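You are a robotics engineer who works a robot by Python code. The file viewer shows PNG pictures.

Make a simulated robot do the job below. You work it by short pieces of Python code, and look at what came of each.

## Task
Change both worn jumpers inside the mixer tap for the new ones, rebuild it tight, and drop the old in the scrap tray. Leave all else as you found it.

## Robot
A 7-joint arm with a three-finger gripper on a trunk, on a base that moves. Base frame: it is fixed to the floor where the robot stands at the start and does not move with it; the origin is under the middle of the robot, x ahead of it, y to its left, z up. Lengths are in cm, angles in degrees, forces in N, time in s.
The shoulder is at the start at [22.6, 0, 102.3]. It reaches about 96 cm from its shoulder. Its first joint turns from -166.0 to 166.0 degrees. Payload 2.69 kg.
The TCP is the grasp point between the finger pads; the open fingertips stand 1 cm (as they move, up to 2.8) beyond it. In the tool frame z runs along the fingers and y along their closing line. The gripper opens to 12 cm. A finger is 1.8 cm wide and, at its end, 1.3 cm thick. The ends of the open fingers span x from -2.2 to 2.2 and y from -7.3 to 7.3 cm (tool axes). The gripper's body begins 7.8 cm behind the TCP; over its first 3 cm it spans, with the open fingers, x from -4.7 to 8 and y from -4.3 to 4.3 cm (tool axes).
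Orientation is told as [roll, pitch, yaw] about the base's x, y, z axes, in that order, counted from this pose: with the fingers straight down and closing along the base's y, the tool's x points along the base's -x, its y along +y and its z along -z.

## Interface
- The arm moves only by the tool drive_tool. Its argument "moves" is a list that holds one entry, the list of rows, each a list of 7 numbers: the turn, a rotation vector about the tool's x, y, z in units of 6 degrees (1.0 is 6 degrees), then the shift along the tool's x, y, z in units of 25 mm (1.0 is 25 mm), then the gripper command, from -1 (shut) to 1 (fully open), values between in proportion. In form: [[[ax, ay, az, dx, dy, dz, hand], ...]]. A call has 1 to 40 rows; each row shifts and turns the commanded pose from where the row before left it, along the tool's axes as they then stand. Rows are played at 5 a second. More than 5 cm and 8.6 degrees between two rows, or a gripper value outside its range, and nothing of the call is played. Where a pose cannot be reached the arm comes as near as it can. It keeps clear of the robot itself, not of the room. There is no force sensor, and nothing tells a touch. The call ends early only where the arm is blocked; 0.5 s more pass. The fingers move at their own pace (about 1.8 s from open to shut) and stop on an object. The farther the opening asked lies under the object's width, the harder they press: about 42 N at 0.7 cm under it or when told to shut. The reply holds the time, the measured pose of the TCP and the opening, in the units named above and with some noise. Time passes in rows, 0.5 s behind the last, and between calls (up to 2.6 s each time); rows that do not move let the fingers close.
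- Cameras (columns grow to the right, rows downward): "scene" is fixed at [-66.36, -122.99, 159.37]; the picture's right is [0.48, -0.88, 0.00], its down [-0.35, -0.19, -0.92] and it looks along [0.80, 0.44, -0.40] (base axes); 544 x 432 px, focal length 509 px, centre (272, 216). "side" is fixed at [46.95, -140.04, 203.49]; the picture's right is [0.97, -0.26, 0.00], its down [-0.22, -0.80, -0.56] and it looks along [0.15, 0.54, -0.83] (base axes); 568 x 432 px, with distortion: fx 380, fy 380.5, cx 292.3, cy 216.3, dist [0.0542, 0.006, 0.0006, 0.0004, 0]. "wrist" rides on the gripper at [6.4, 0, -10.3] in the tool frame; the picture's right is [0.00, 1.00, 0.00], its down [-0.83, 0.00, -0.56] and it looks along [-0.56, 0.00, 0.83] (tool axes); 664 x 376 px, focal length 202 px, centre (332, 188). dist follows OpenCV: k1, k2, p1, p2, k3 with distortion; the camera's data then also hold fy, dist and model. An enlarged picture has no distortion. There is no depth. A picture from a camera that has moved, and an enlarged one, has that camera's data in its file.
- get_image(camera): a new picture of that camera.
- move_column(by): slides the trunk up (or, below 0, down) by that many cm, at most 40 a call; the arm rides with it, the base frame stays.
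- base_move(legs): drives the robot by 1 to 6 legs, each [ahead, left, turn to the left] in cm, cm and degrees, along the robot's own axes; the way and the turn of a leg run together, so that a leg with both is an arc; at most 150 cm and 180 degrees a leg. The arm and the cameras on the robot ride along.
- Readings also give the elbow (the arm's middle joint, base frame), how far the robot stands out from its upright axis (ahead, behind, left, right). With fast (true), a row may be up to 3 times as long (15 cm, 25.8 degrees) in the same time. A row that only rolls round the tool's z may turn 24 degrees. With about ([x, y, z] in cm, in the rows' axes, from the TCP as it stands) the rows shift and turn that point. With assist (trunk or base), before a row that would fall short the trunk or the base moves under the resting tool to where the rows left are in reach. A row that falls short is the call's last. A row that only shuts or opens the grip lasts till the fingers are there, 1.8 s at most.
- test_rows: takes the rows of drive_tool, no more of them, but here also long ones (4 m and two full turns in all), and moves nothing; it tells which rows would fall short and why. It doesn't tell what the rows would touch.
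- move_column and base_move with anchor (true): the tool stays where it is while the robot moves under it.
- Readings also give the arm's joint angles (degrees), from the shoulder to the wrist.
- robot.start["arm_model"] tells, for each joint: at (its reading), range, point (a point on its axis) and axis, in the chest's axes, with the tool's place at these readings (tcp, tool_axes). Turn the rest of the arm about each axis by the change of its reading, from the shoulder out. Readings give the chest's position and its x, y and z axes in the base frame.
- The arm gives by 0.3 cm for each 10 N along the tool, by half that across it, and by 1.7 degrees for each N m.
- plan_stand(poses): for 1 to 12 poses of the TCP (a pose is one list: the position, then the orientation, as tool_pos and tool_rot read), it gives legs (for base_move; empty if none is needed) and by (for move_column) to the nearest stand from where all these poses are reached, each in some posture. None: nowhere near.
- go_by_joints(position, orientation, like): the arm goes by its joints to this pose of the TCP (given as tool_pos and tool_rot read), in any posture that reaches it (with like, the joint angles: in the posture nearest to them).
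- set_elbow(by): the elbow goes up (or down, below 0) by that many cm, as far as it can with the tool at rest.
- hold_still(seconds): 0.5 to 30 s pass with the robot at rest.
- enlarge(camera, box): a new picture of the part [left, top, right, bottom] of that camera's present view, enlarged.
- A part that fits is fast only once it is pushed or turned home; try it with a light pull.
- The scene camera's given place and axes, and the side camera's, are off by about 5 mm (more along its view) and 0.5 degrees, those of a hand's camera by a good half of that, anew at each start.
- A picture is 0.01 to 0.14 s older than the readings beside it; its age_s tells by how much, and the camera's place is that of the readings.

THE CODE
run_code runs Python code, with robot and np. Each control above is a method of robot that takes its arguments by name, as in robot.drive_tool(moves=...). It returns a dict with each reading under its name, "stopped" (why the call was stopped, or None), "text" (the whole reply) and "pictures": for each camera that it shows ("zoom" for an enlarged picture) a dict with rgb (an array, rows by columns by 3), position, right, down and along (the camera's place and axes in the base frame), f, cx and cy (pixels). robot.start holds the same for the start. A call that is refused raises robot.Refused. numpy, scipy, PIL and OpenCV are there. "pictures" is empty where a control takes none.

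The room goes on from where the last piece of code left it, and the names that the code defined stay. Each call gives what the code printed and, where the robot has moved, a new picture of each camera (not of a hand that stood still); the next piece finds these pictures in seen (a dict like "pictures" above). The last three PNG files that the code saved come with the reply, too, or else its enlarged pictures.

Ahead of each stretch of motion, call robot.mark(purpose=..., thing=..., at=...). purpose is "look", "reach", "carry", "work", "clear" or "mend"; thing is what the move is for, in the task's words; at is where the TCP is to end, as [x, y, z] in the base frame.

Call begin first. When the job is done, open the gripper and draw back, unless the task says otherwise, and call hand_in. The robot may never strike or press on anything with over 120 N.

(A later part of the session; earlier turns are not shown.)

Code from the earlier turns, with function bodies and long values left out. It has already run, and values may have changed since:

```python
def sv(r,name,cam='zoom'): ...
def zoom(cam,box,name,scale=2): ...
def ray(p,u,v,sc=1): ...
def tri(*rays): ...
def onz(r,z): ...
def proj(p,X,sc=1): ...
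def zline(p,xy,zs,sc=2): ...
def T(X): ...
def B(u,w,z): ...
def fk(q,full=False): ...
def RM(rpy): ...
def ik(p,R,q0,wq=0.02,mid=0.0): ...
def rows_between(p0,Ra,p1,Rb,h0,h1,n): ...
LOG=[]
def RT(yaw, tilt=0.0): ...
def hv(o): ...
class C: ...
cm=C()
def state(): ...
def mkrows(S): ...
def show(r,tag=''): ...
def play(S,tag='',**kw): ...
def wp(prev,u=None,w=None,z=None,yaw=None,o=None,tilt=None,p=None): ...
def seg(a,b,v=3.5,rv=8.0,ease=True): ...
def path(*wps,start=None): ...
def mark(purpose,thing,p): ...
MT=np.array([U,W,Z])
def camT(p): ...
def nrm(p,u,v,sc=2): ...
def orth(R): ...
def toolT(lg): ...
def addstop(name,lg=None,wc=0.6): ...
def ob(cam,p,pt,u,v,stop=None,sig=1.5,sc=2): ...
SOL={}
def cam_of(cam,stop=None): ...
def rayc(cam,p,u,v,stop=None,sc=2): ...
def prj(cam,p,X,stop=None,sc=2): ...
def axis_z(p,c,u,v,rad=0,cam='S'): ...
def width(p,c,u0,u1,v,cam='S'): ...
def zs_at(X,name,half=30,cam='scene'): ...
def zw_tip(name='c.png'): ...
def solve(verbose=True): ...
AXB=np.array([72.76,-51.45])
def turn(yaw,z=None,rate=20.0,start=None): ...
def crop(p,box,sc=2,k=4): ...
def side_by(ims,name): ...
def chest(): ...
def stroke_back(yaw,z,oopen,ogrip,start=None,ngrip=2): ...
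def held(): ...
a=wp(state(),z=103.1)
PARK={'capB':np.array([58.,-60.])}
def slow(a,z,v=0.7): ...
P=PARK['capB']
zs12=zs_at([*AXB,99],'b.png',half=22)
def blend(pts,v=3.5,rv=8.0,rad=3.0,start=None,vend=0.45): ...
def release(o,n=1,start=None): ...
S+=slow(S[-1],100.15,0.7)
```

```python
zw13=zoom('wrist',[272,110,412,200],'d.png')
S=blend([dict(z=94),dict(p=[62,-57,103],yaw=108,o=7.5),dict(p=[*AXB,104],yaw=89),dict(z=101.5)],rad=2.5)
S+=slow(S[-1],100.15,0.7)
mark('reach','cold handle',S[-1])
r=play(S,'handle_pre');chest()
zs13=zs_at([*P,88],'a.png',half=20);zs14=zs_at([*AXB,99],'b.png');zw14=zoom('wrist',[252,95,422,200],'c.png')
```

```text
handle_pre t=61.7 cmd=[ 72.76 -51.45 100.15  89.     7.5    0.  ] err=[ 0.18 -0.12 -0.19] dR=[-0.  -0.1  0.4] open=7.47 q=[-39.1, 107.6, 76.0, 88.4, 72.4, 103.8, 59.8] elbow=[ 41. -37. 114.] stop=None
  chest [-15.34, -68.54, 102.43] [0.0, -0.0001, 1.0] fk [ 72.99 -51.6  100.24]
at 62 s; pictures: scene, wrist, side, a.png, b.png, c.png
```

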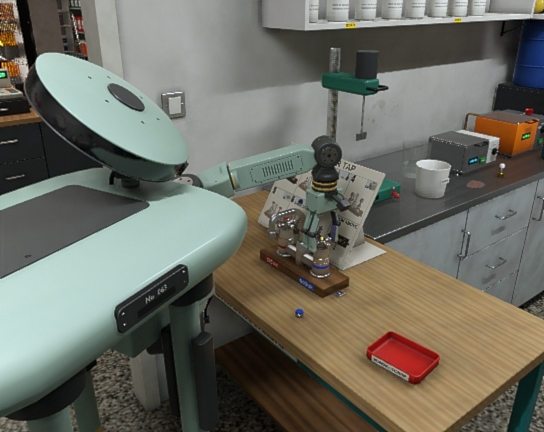

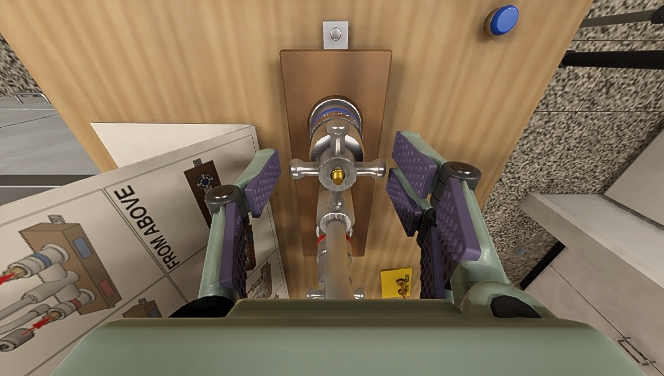

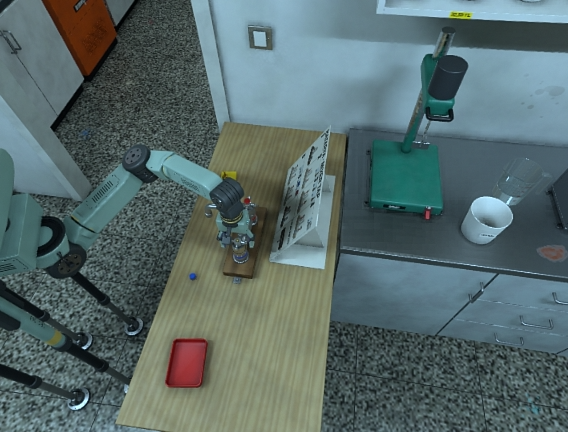

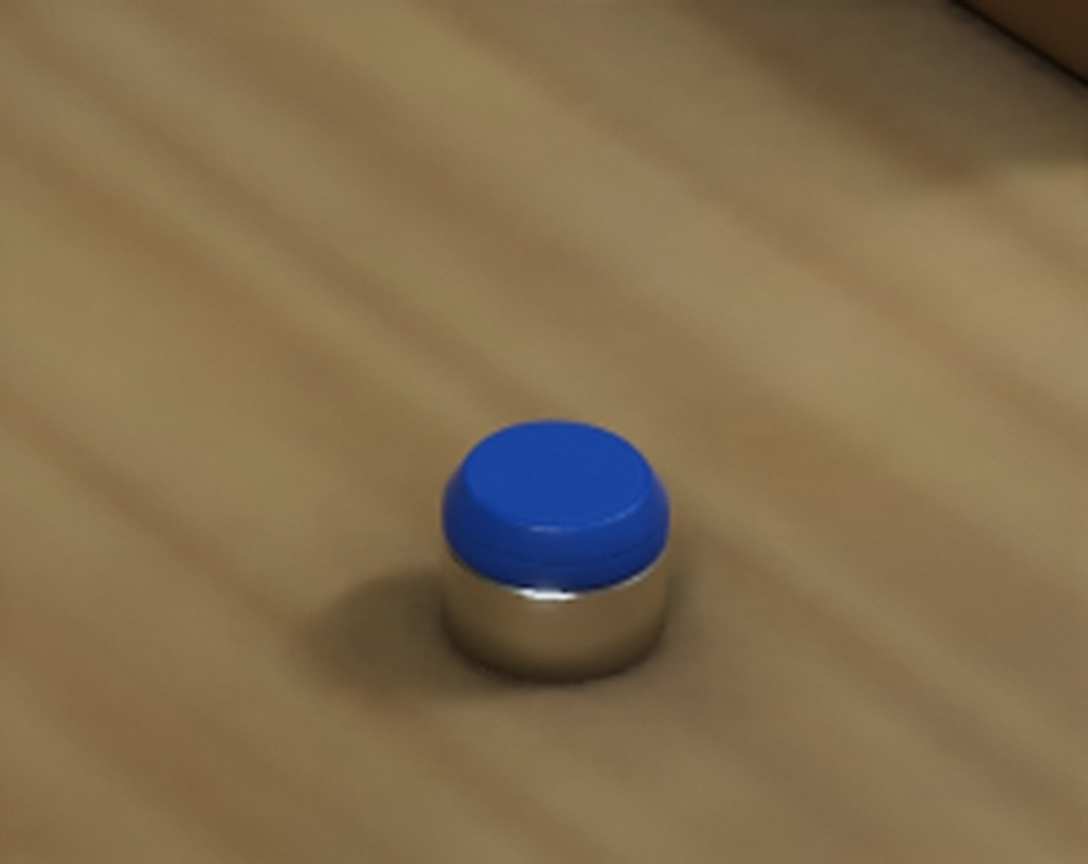

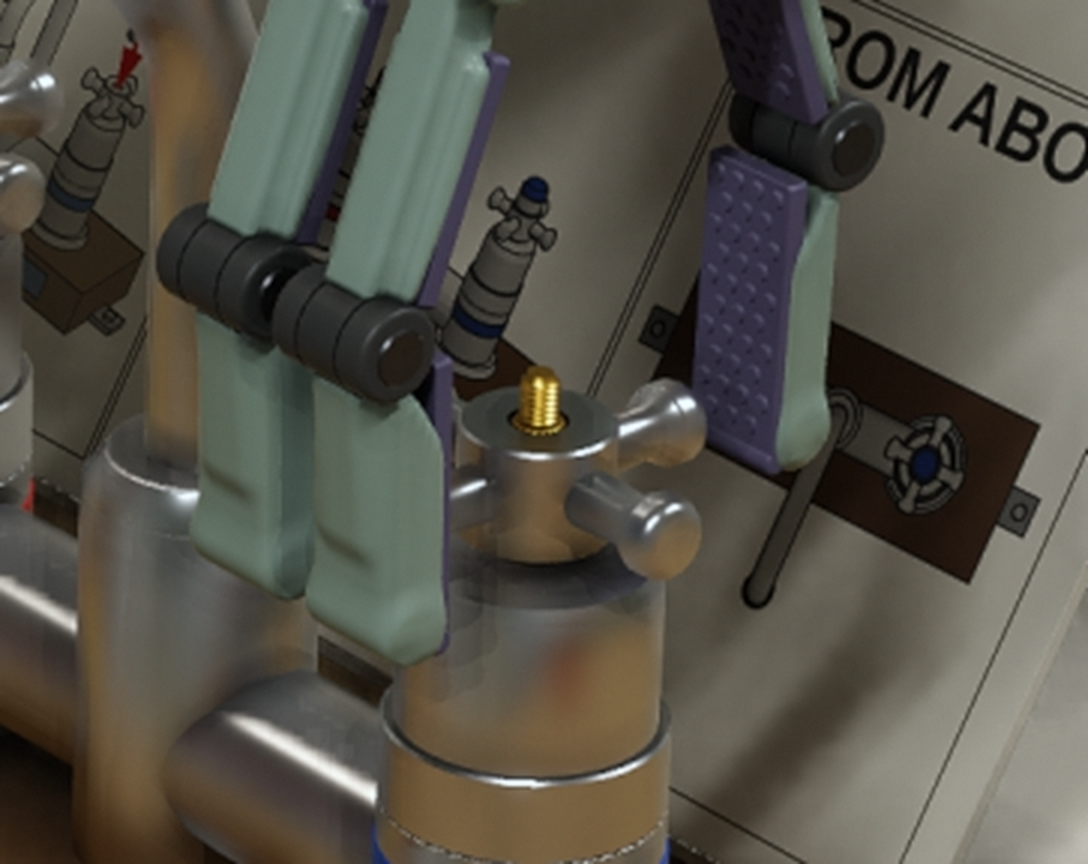

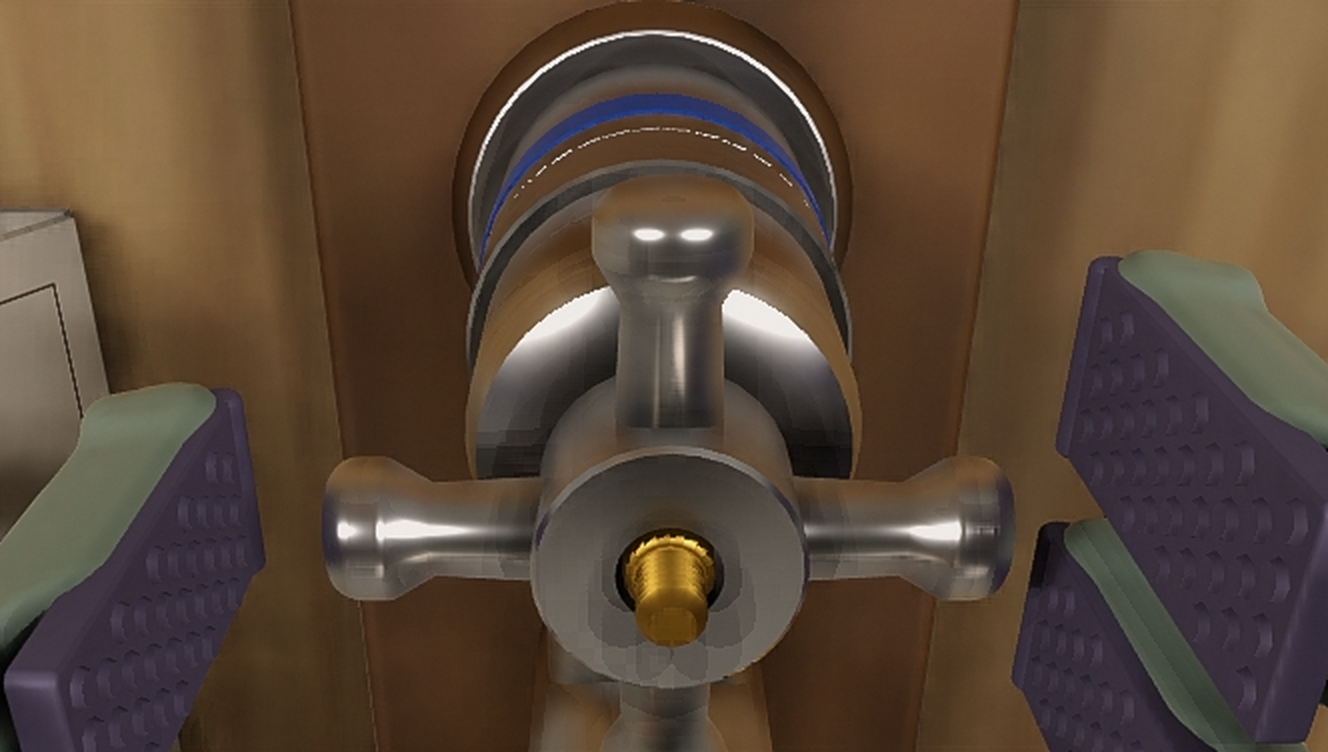

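```python
def tray_(p,u,v,sc=2):
    d=SOL['wm'][1]@np.r_[nrm(p,u,v,sc),1];return SOL['wm'][0],d/np.linalg.norm(d)
def tool_pt(p,u,v,zt,sc=2):
    o,d=tray_(p,u,v,sc);return o+d*(zt-o[2])/d[2]
def tprj(p,X,sc=2):
    Y=(np.atleast_2d(X)-SOL['wm'][0])@SOL['wm'][1]
    return (np.c_[p['f']*Y[:,0]/Y[:,2]+p['cx'],p['f']*Y[:,1]/Y[:,2]+p['cy']]+0.5)*sc-0.5
def circ(p,pts,zt):
    Q=np.array([tool_pt(p,u,v,zt)[:2] for u,v in pts])
    A=np.c_[2*Q,np.ones(len(Q))];s_=np.linalg.lstsq(A,(Q**2).sum(1),rcond=None)[0]
    return s_[:2],np.sqrt(s_[2]+s_[:2]@s_[:2])
def t2w(xy,yaw=None): return (MT@RT(cm.yaw if yaw is None else yaw)@np.r_[xy[:2],0])[:2]
c,rr=circ(zw14,[(669,448),(531,565),(809,565),(669,688)],0.45);print(c,rr,t2w(c))
print(tool_pt(zw14,323,528,1.2),tool_pt(zw14,1015,527,1.2),tool_pt(zw14,669,625,-0.3))
print('cap parked',axis_z(zs13,P,556,473),axis_z(zs13,P,553,681,1.0))
print('stud',axis_z(zs12,AXB,541,337),width(zs12,AXB,514,567,375),axis_z(zs12,AXB,538,404))
```

```text
[-0.1   0.13] 1.190038279324073 [-0.13  0.11]
[-0.07 -2.98  1.2 ] [-0.03  3.26  1.2 ] [-0.15  0.1  -0.3 ]
cap parked (np.float64(88.00561134466888), np.float64(-0.022488001752339427)) (np.float64(86.4398359671676), np.float64(-0.005450648654156048))
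stud (np.float64(100.48976215819522), np.float64(0.009973800805194367)) (np.float64(0.57), np.float64(0.02)) (np.float64(99.69105926652966), np.float64(0.0075674855282550175))
at 62 s; pictures: none, as the robot has not moved
```

```python
g=wp(state(),p=state()[:2]+np.array([-0.11,0.09]),o=5.2)
mark('work','cold handle',wp(g,z=101))
r=play([g,g],'grip');chest()
zw15=zoom('wrist',[252,95,422,200],'a.png')
r=play(slow(g,100.95,0.3),'pull');chest()
zs16=zs_at([*AXB,99],'b.png');zw16=zoom('wrist',[252,95,422,200],'c.png')
```

```text
grip t=62.2 cmd=[ 72.65 -51.36 100.15  89.     5.2    0.  ] err=[0.12 0.2  0.03] dR=[ 0.1 -0.1 -0.1] open=6.16 q=[-39.5, 107.5, 75.9, 88.5, 72.5, 103.8, 60.4] elbow=[ 41. -36. 114.] stop=None
  chest [-15.34, -68.53, 102.42] [0.0, 0.0001, 1.0] fk [ 72.89 -51.27 100.21]
pull t=63.2 cmd=[ 72.65 -51.36 100.95  89.     5.2    0.  ] err=[0.11 0.06 0.13] dR=[ 0.1 -0.1 -0.2] open=6.16 q=[-39.2, 108.2, 75.4, 87.7, 71.9, 104.6, 60.6] elbow=[ 41. -37. 114.] stop=None
  chest [-15.34, -68.53, 102.43] [-0.0001, 0.0, 1.0] fk [ 72.83 -51.36 101.12]
at 63 s; pictures: scene, wrist, side, a.png, b.png, c.png
```

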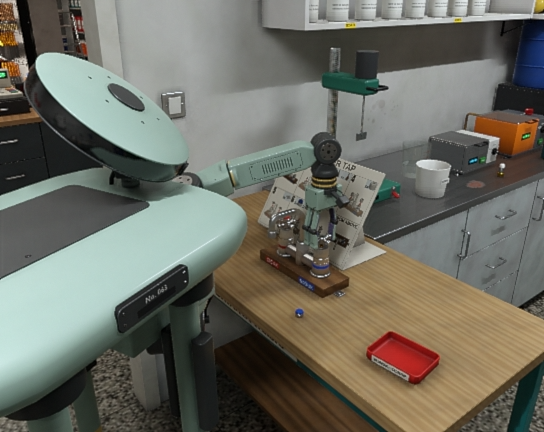

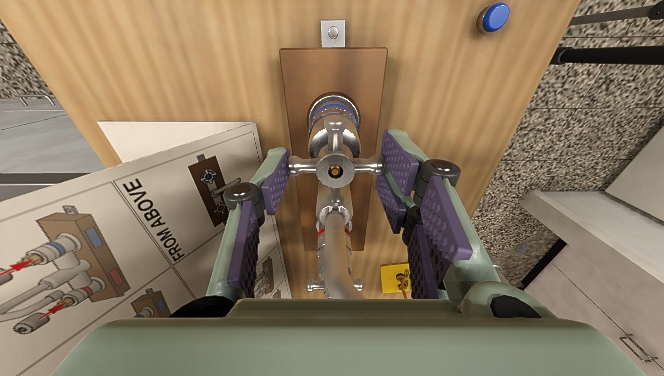

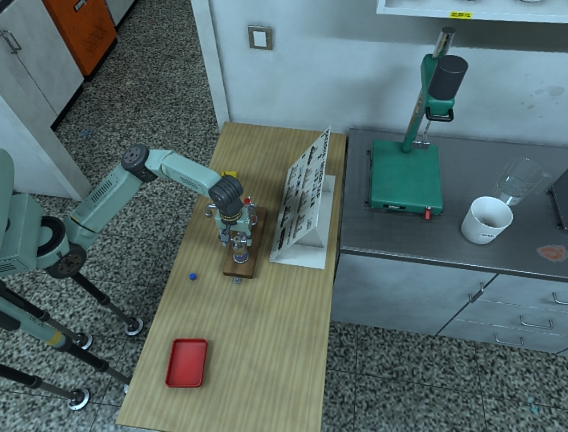

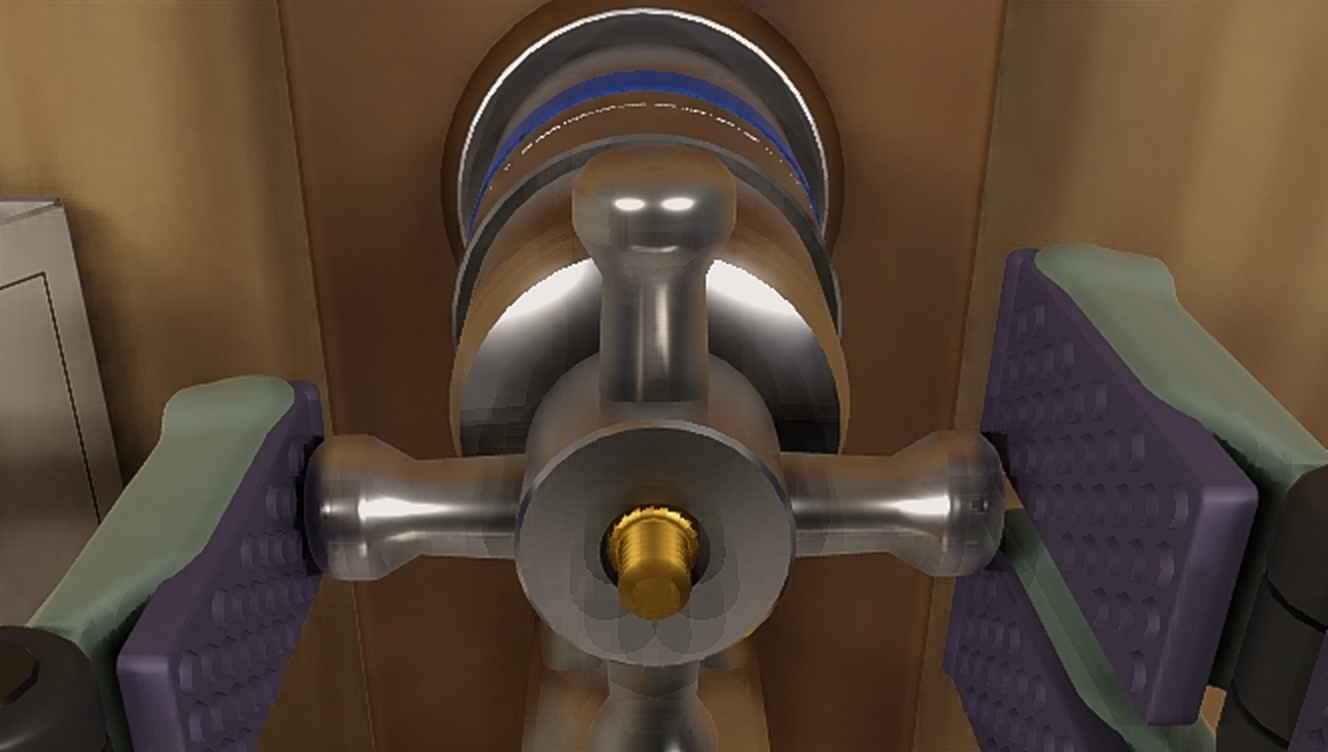

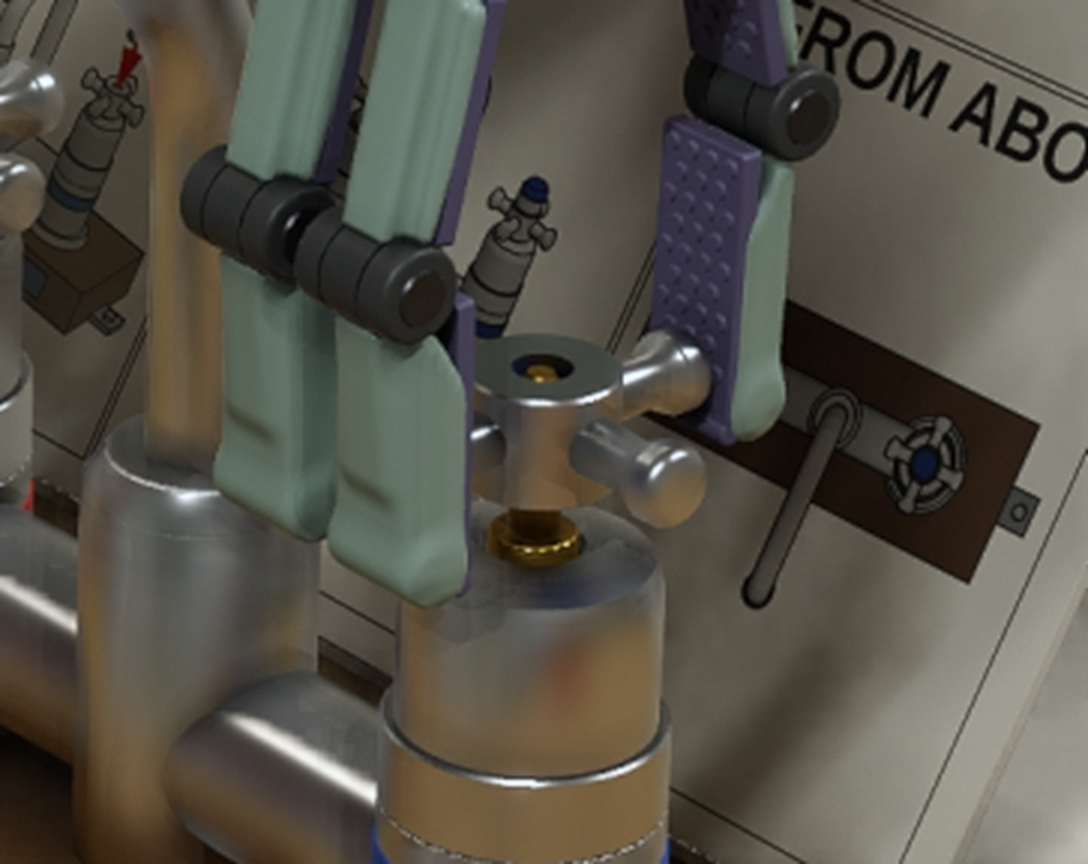

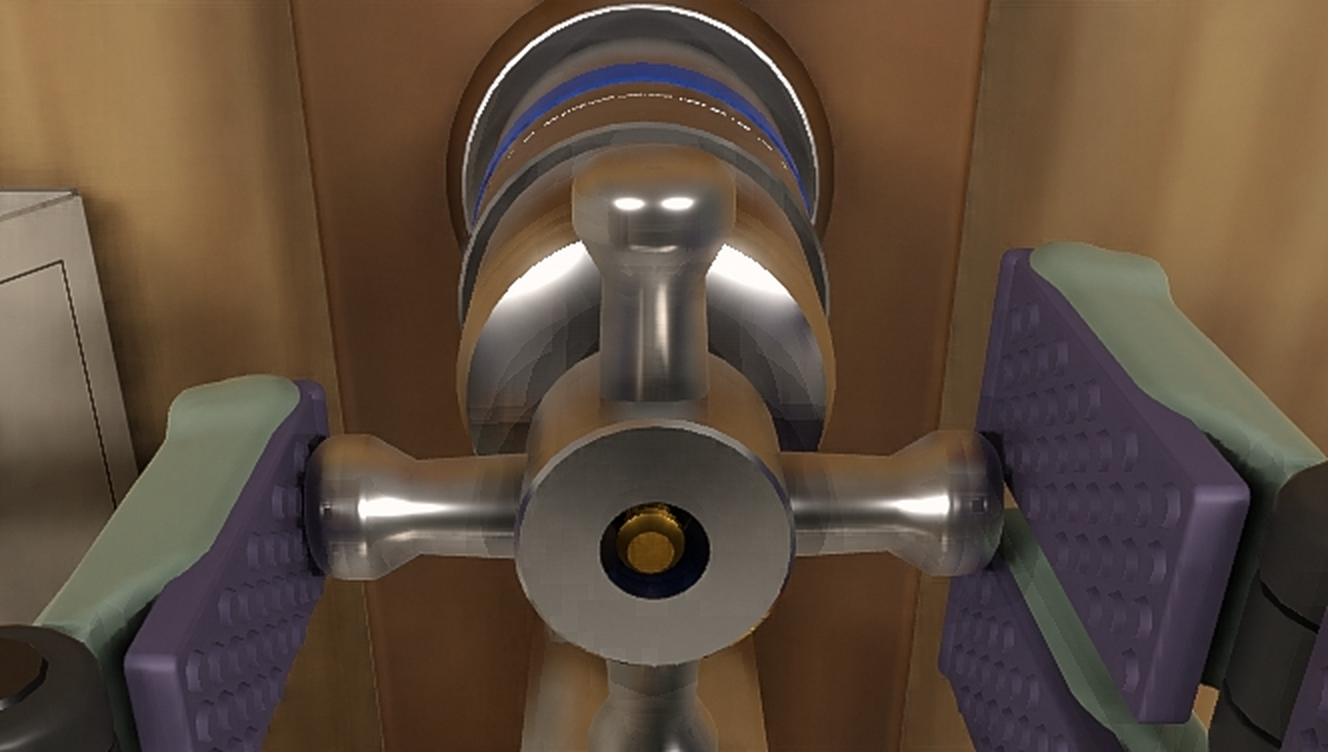

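```python
PARK['handleB']=P=np.array([58.,-68.5])
S=blend([dict(z=104.6),dict(p=[66,-58.5,103.3]),dict(p=[*P,93.5]),dict(z=89.9)],v=3.5,rad=1.6)
S+=slow(S[-1],88.78,0.56)
mark('carry','cold handle',S[-1])
r=play(S,'park');chest()
zs17=zs_at([*P,88],'a.png');zs18=zs_at([*AXB,97.5],'b.png',half=22);zd18=zs_at([*AXB,97.5],'c.png',half=18,cam='side')
```

```text
park t=66.3 cmd=[ 58.   -68.5   88.78  89.     5.2    0.  ] err=[ 0.09  0.13 -0.06] dR=[ 0.1 -0.1 -0.2] open=6.16 q=[-38.9, 105.8, 80.0, 129.2, 71.6, 87.6, 22.5] elbow=[ 42. -36. 113.] stop=None
  chest [-15.33, -68.54, 102.42] [0.0001, 0.0, 1.0] fk [ 58.11 -68.69  88.85]
at 66 s; pictures: scene, wrist, side, a.png, b.png, c.png
```

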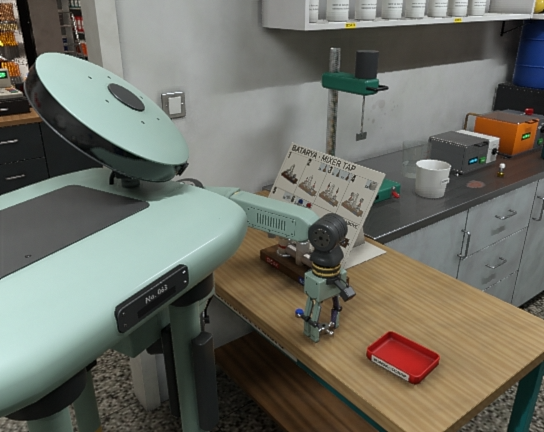

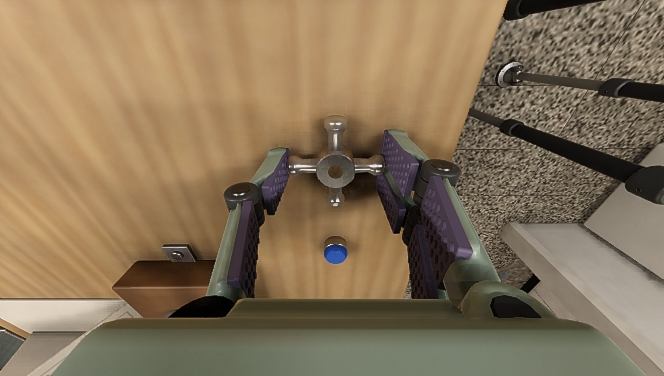

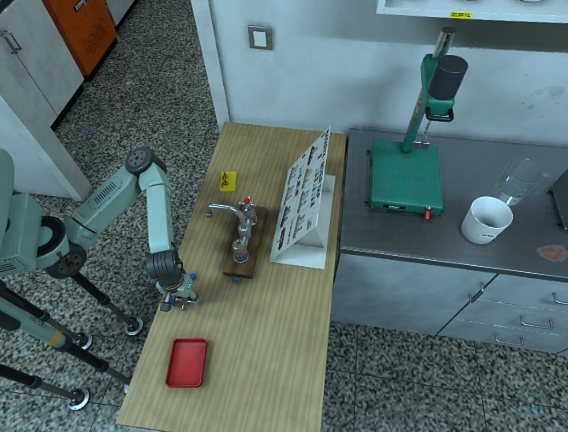

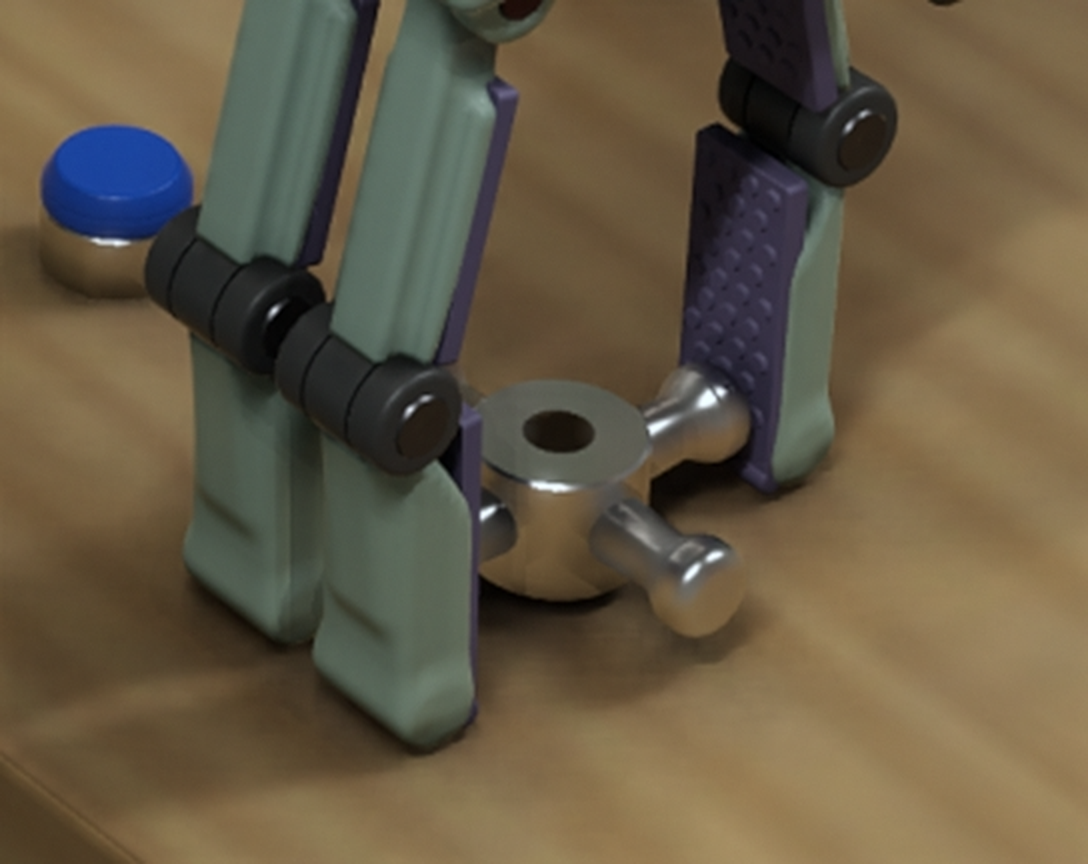

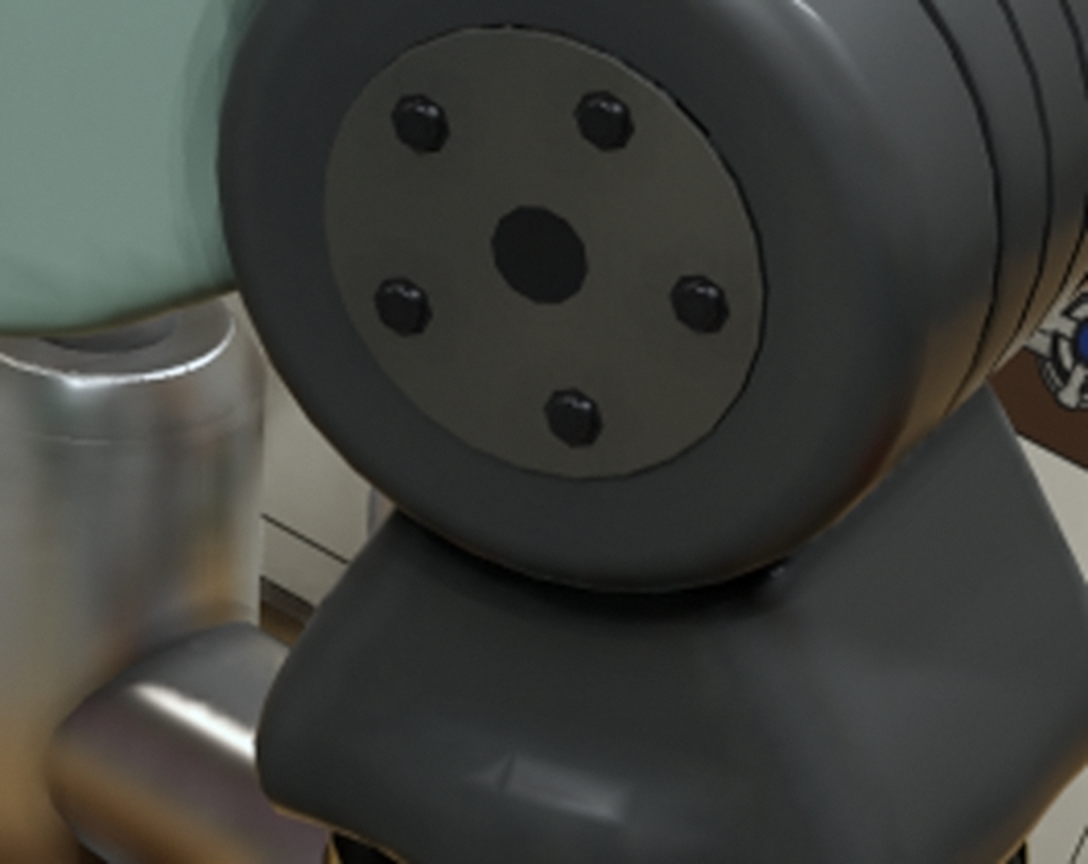

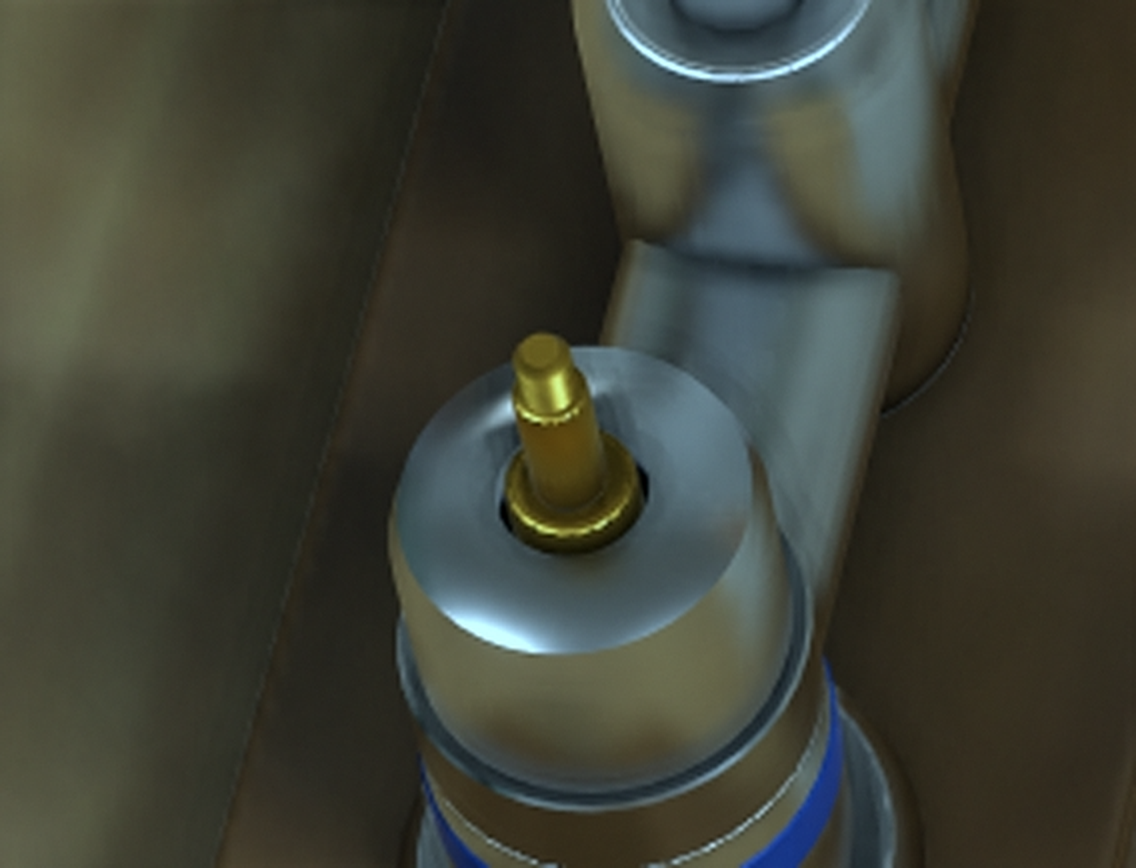

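```python
mark('clear','cold handle',wp(state(),z=94))
r=play(release(7.5),'open')
S=blend([dict(z=94),dict(p=[63,-62,102.8],yaw=72,o=5.2),dict(p=[*AXB,104],yaw=48),dict(z=99.2)],rad=2.5)
S+=slow(S[-1],97.85,0.7)
mark('reach','cold cover',S[-1])
r=play(S,'cover_pre');chest()
zs19=zs_at([*P,88],'a.png',half=22);zs20=zs_at([*AXB,97.5],'b.png');zw20=zoom('wrist',[252,95,422,200],'c.png')
```

```text
open t=67.1 cmd=[ 58.   -68.5   88.78  89.     7.5    0.  ] err=[ 0.09  0.13 -0.06] dR=[ 0.1 -0.1 -0.2] open=7.43 q=[-38.9, 105.8, 80.0, 129.2, 71.6, 87.6, 22.5] elbow=[ 42. -36. 113.] stop=None
cover_pre t=70.3 cmd=[ 72.76 -51.45  97.85  48.     5.2    0.  ] err=[ 0.01  0.03 -0.03] dR=[0.14 0.01 0.3 ] open=5.17 q=[-39.9, 106.2, 77.8, 90.6, 73.4, 101.7, 100.4] elbow=[ 41. -36. 113.] stop=None
  chest [-15.29, -68.32, 102.5] [0.0, 0.0001, 1.0] fk [ 72.83 -51.28  97.92]
at 70 s; pictures: scene, wrist, side, a.png, b.png, c.png
```

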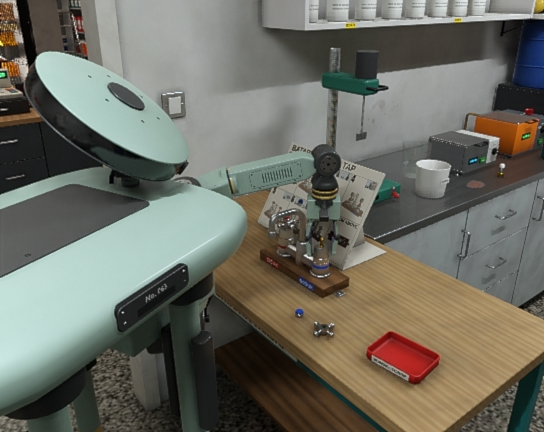

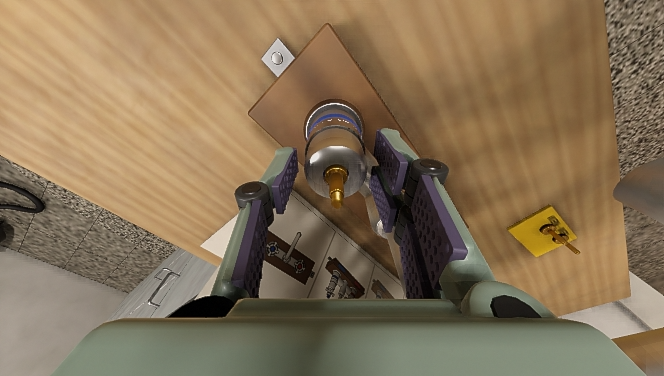

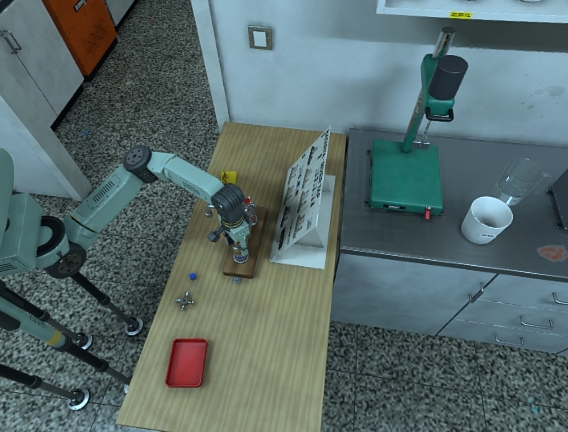

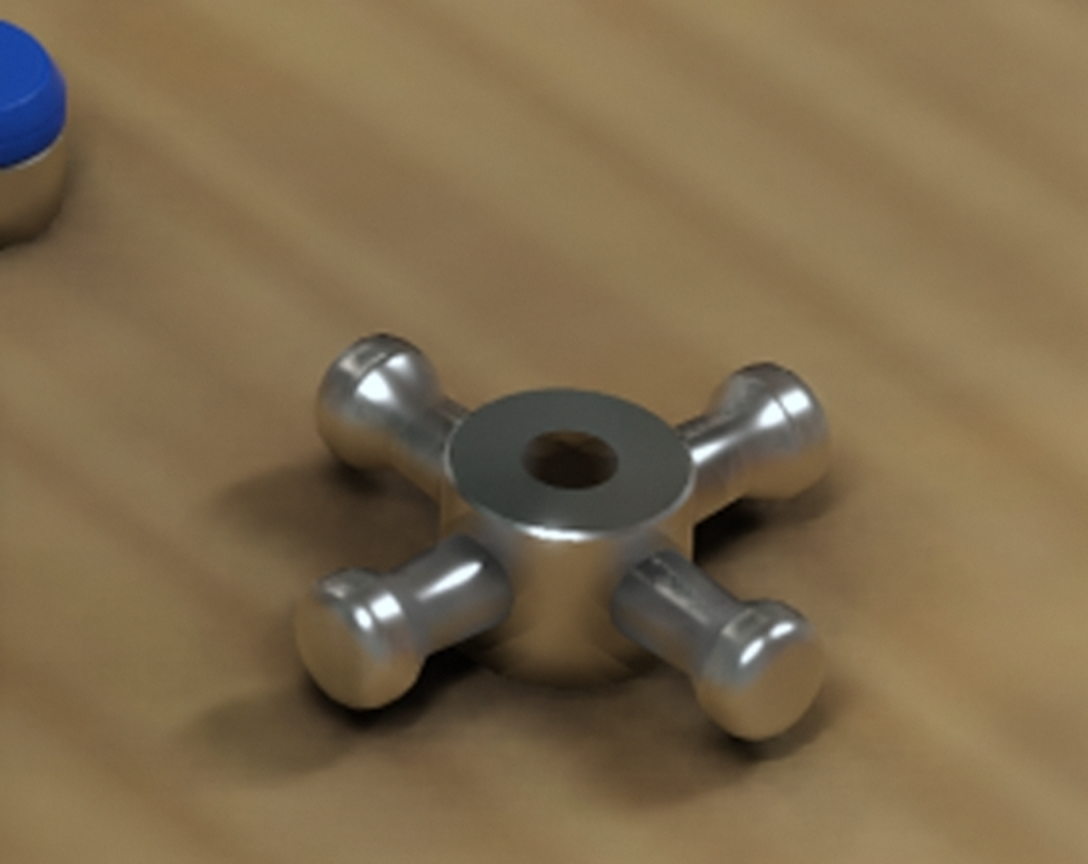

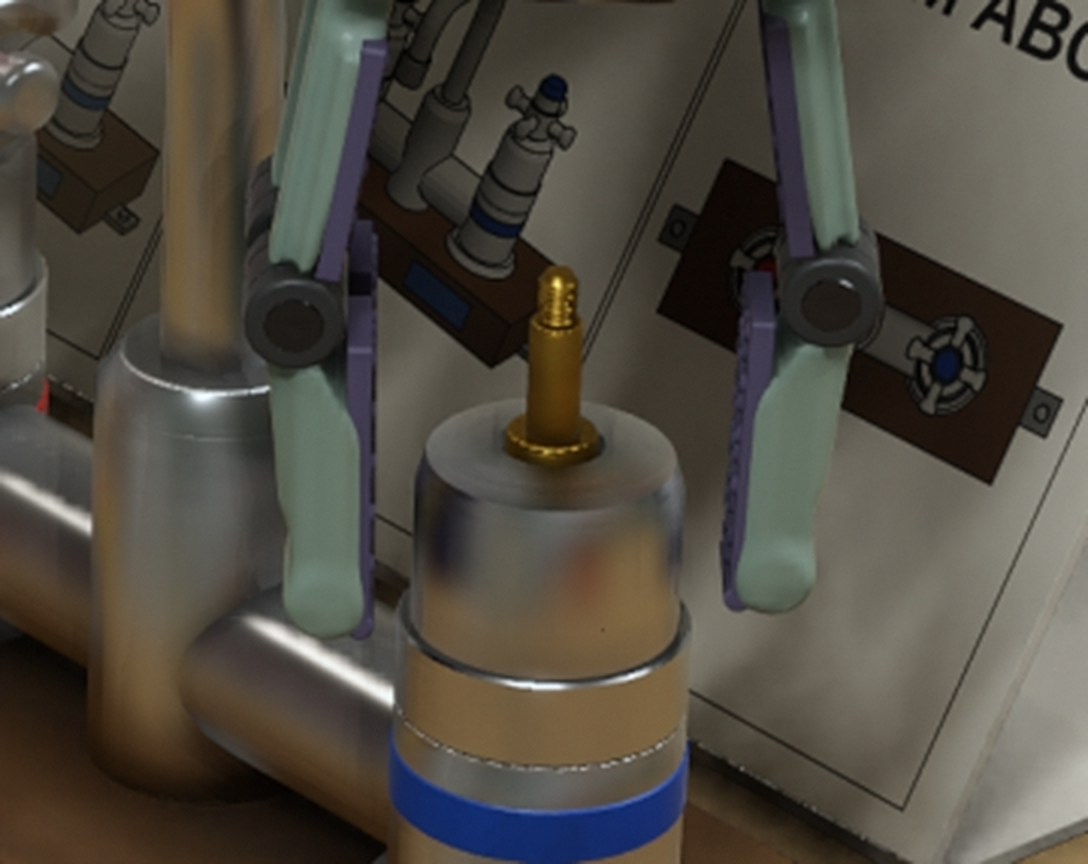

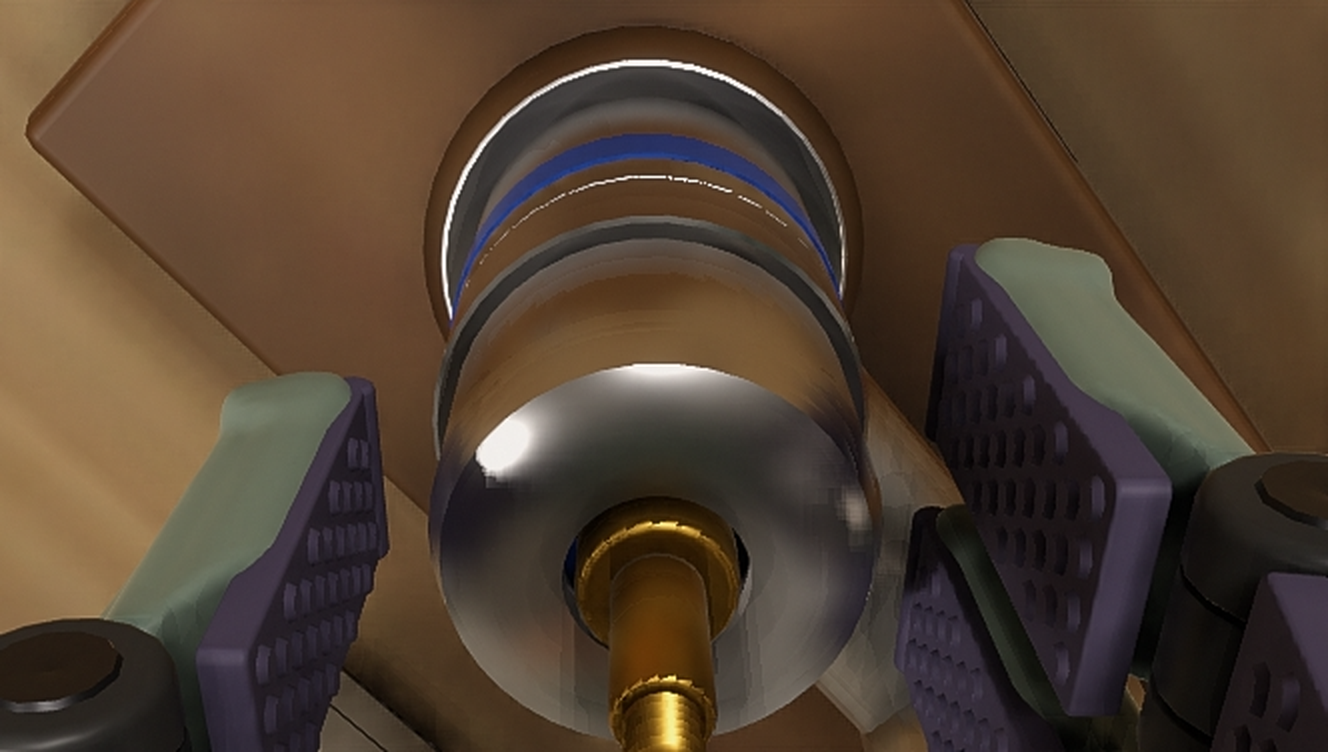

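```python
c,rr=circ(zw20,[(656,364),(440,560),(872,560),(520,412),(800,418),(560,722),(770,715)],0.3);print(c,rr,t2w(c))
print('cover top',axis_z(zs20,AXB,549,510,1.87),'collar',axis_z(zs20,AXB,552,437),width(zs20,AXB,504,599,438),'spline top',axis_z(zs20,AXB,556,322),width(zs20,AXB,528,581,380))
g=wp(state(),o=2.9)
mark('work','cold cover',wp(g,z=98.4))
r=play([g,g,g],'grip');chest()
r=play(slow(g,98.4,0.3),'pull');chest()
zs21=zs_at([*AXB,97.5],'b.png');zw21=zoom('wrist',[252,95,422,200],'c.png')
```

```text
[0.02 0.01] 1.81670322011581 [-0.02 -0.01]
cover top (np.float64(97.5469905681023), np.float64(-0.005565008985893143)) collar (np.float64(97.79029062594347), np.float64(-0.005845885910888324)) (np.float64(1.39), np.float64(-0.01)) spline top (np.float64(99.67080357644545), np.float64(-0.016833223747234522)) (np.float64(0.77), np.float64(-0.0))
grip t=71.7 cmd=[ 72.76 -51.45  97.85  48.     2.9    0.  ] err=[0.2  0.06 0.04] dR=[0.14 0.01 0.3 ] open=3.89 q=[-39.7, 106.2, 77.8, 90.5, 73.5, 101.7, 100.4] elbow=[ 41. -36. 114.] stop=None
  chest [-15.29, -68.32, 102.5] [0.0, 0.0, 1.0] fk [ 72.92 -51.38  97.93]
pull t=72.4 cmd=[ 72.76 -51.45  98.4   48.     2.9    0.  ] err=[ 0.25 -0.02  0.11] dR=[0.2  0.22 0.1 ] open=3.89 q=[-39.4, 106.6, 77.5, 89.6, 73.2, 102.2, 100.8] elbow=[ 41. -36. 114.] stop=None
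  chest [-15.29, -68.32, 102.5] [0.0, 0.0, 1.0] fk [ 73.07 -51.3   98.52]
at 72 s; pictures: scene, wrist, side, b.png, c.png
```

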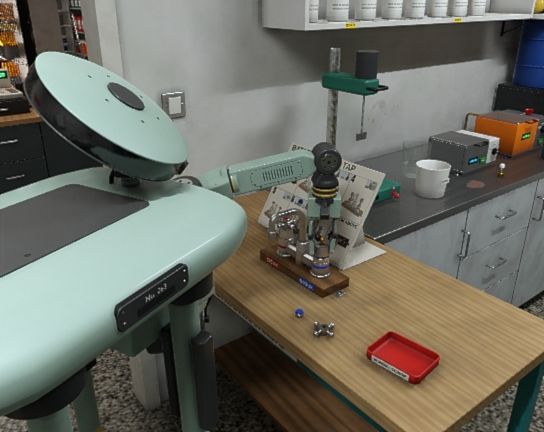

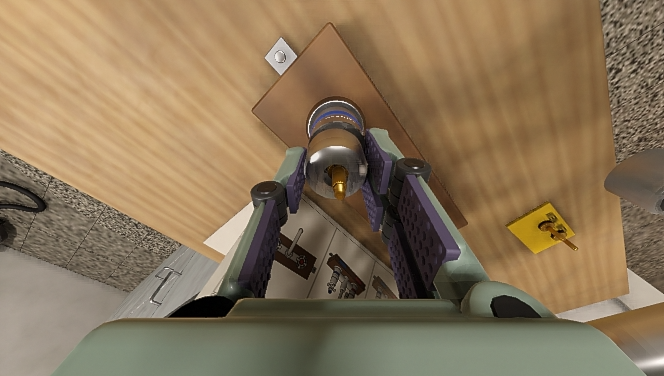

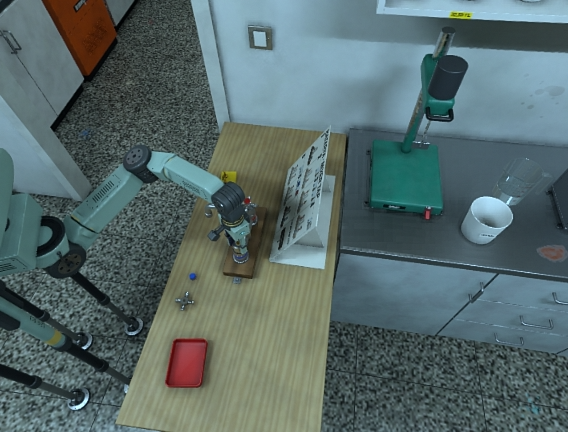

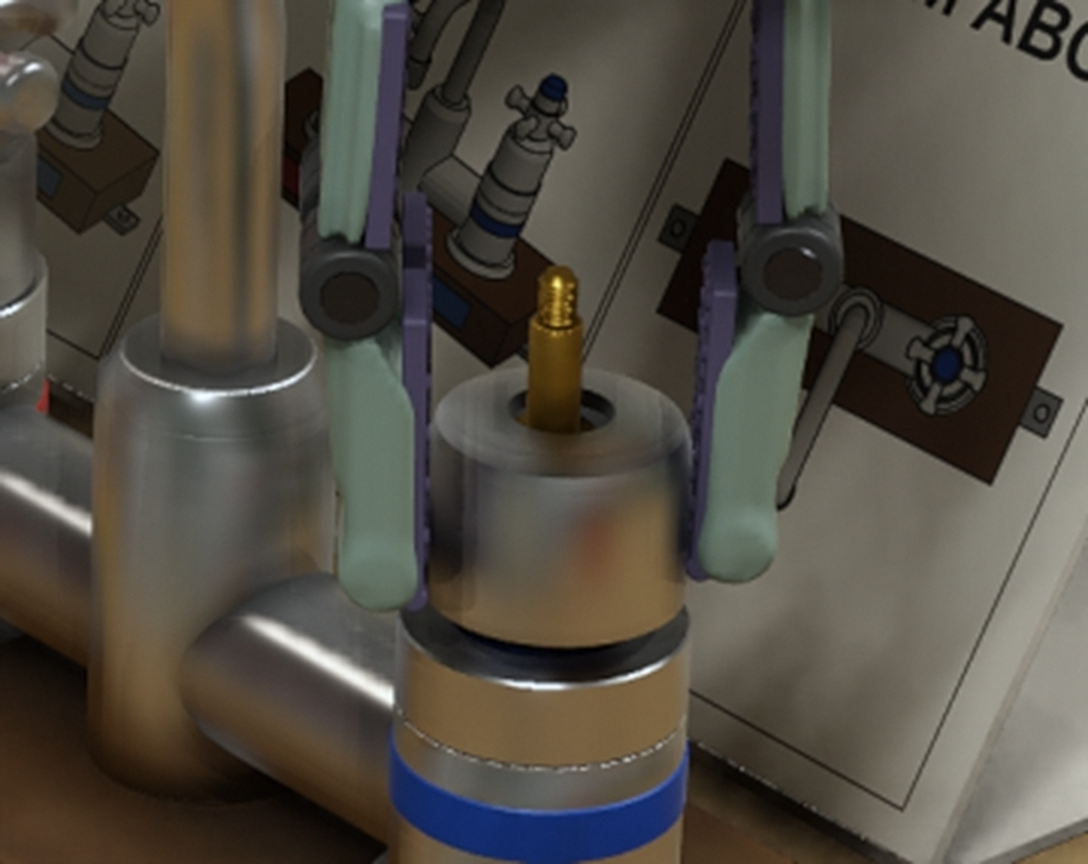

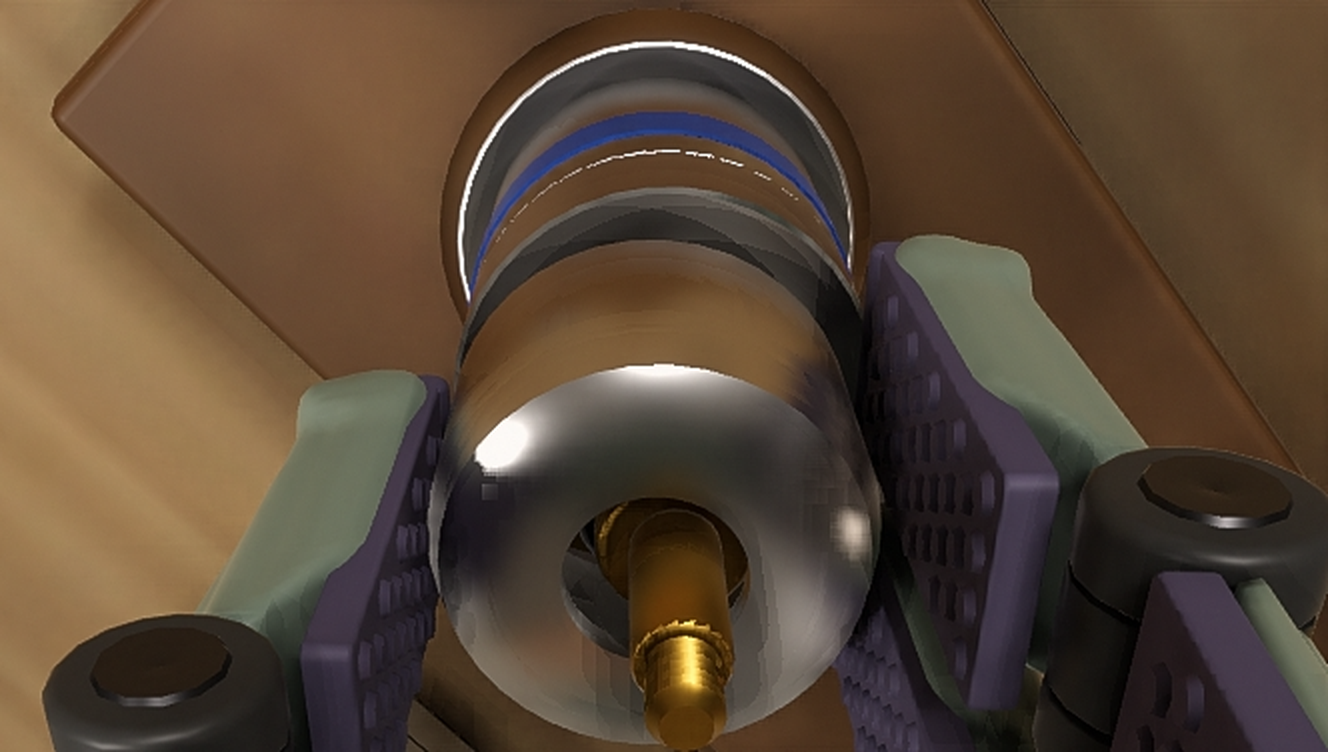

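```python
PARK['coverB']=P=np.array([66.,-65.])
S=blend([dict(p=[72.68,-51.40,100]),dict(z=105.4),dict(p=[69.5,-58,104]),dict(p=[*P,94]),dict(z=90.6)],v=3.3,rad=1.4)
S+=slow(S[-1],89.44,0.58)
mark('carry','cold cover',S[-1])
r=play(S,'park');chest()
zs22=zs_at([*P,88],'a.png');zs23=zs_at([*AXB,97],'b.png',half=22);zd23=zs_at([*AXB,96.5],'c.png',half=18,cam='side')
```

```text
park t=75.5 cmd=[ 66.   -65.    89.44  48.     2.9    0.  ] err=[ 0.16 -0.04  0.03] dR=[ 0.07 -0.07  0.3 ] open=3.89 q=[-35.9, 103.6, 82.6, 114.1, 74.6, 91.2, 75.4] elbow=[ 43. -37. 111.] stop=None
  chest [-15.29, -68.32, 102.5] [0.0, 0.0, 1.0] fk [ 66.13 -64.98  89.46]
at 75 s; pictures: scene, wrist, side, a.png, b.png, c.png
```

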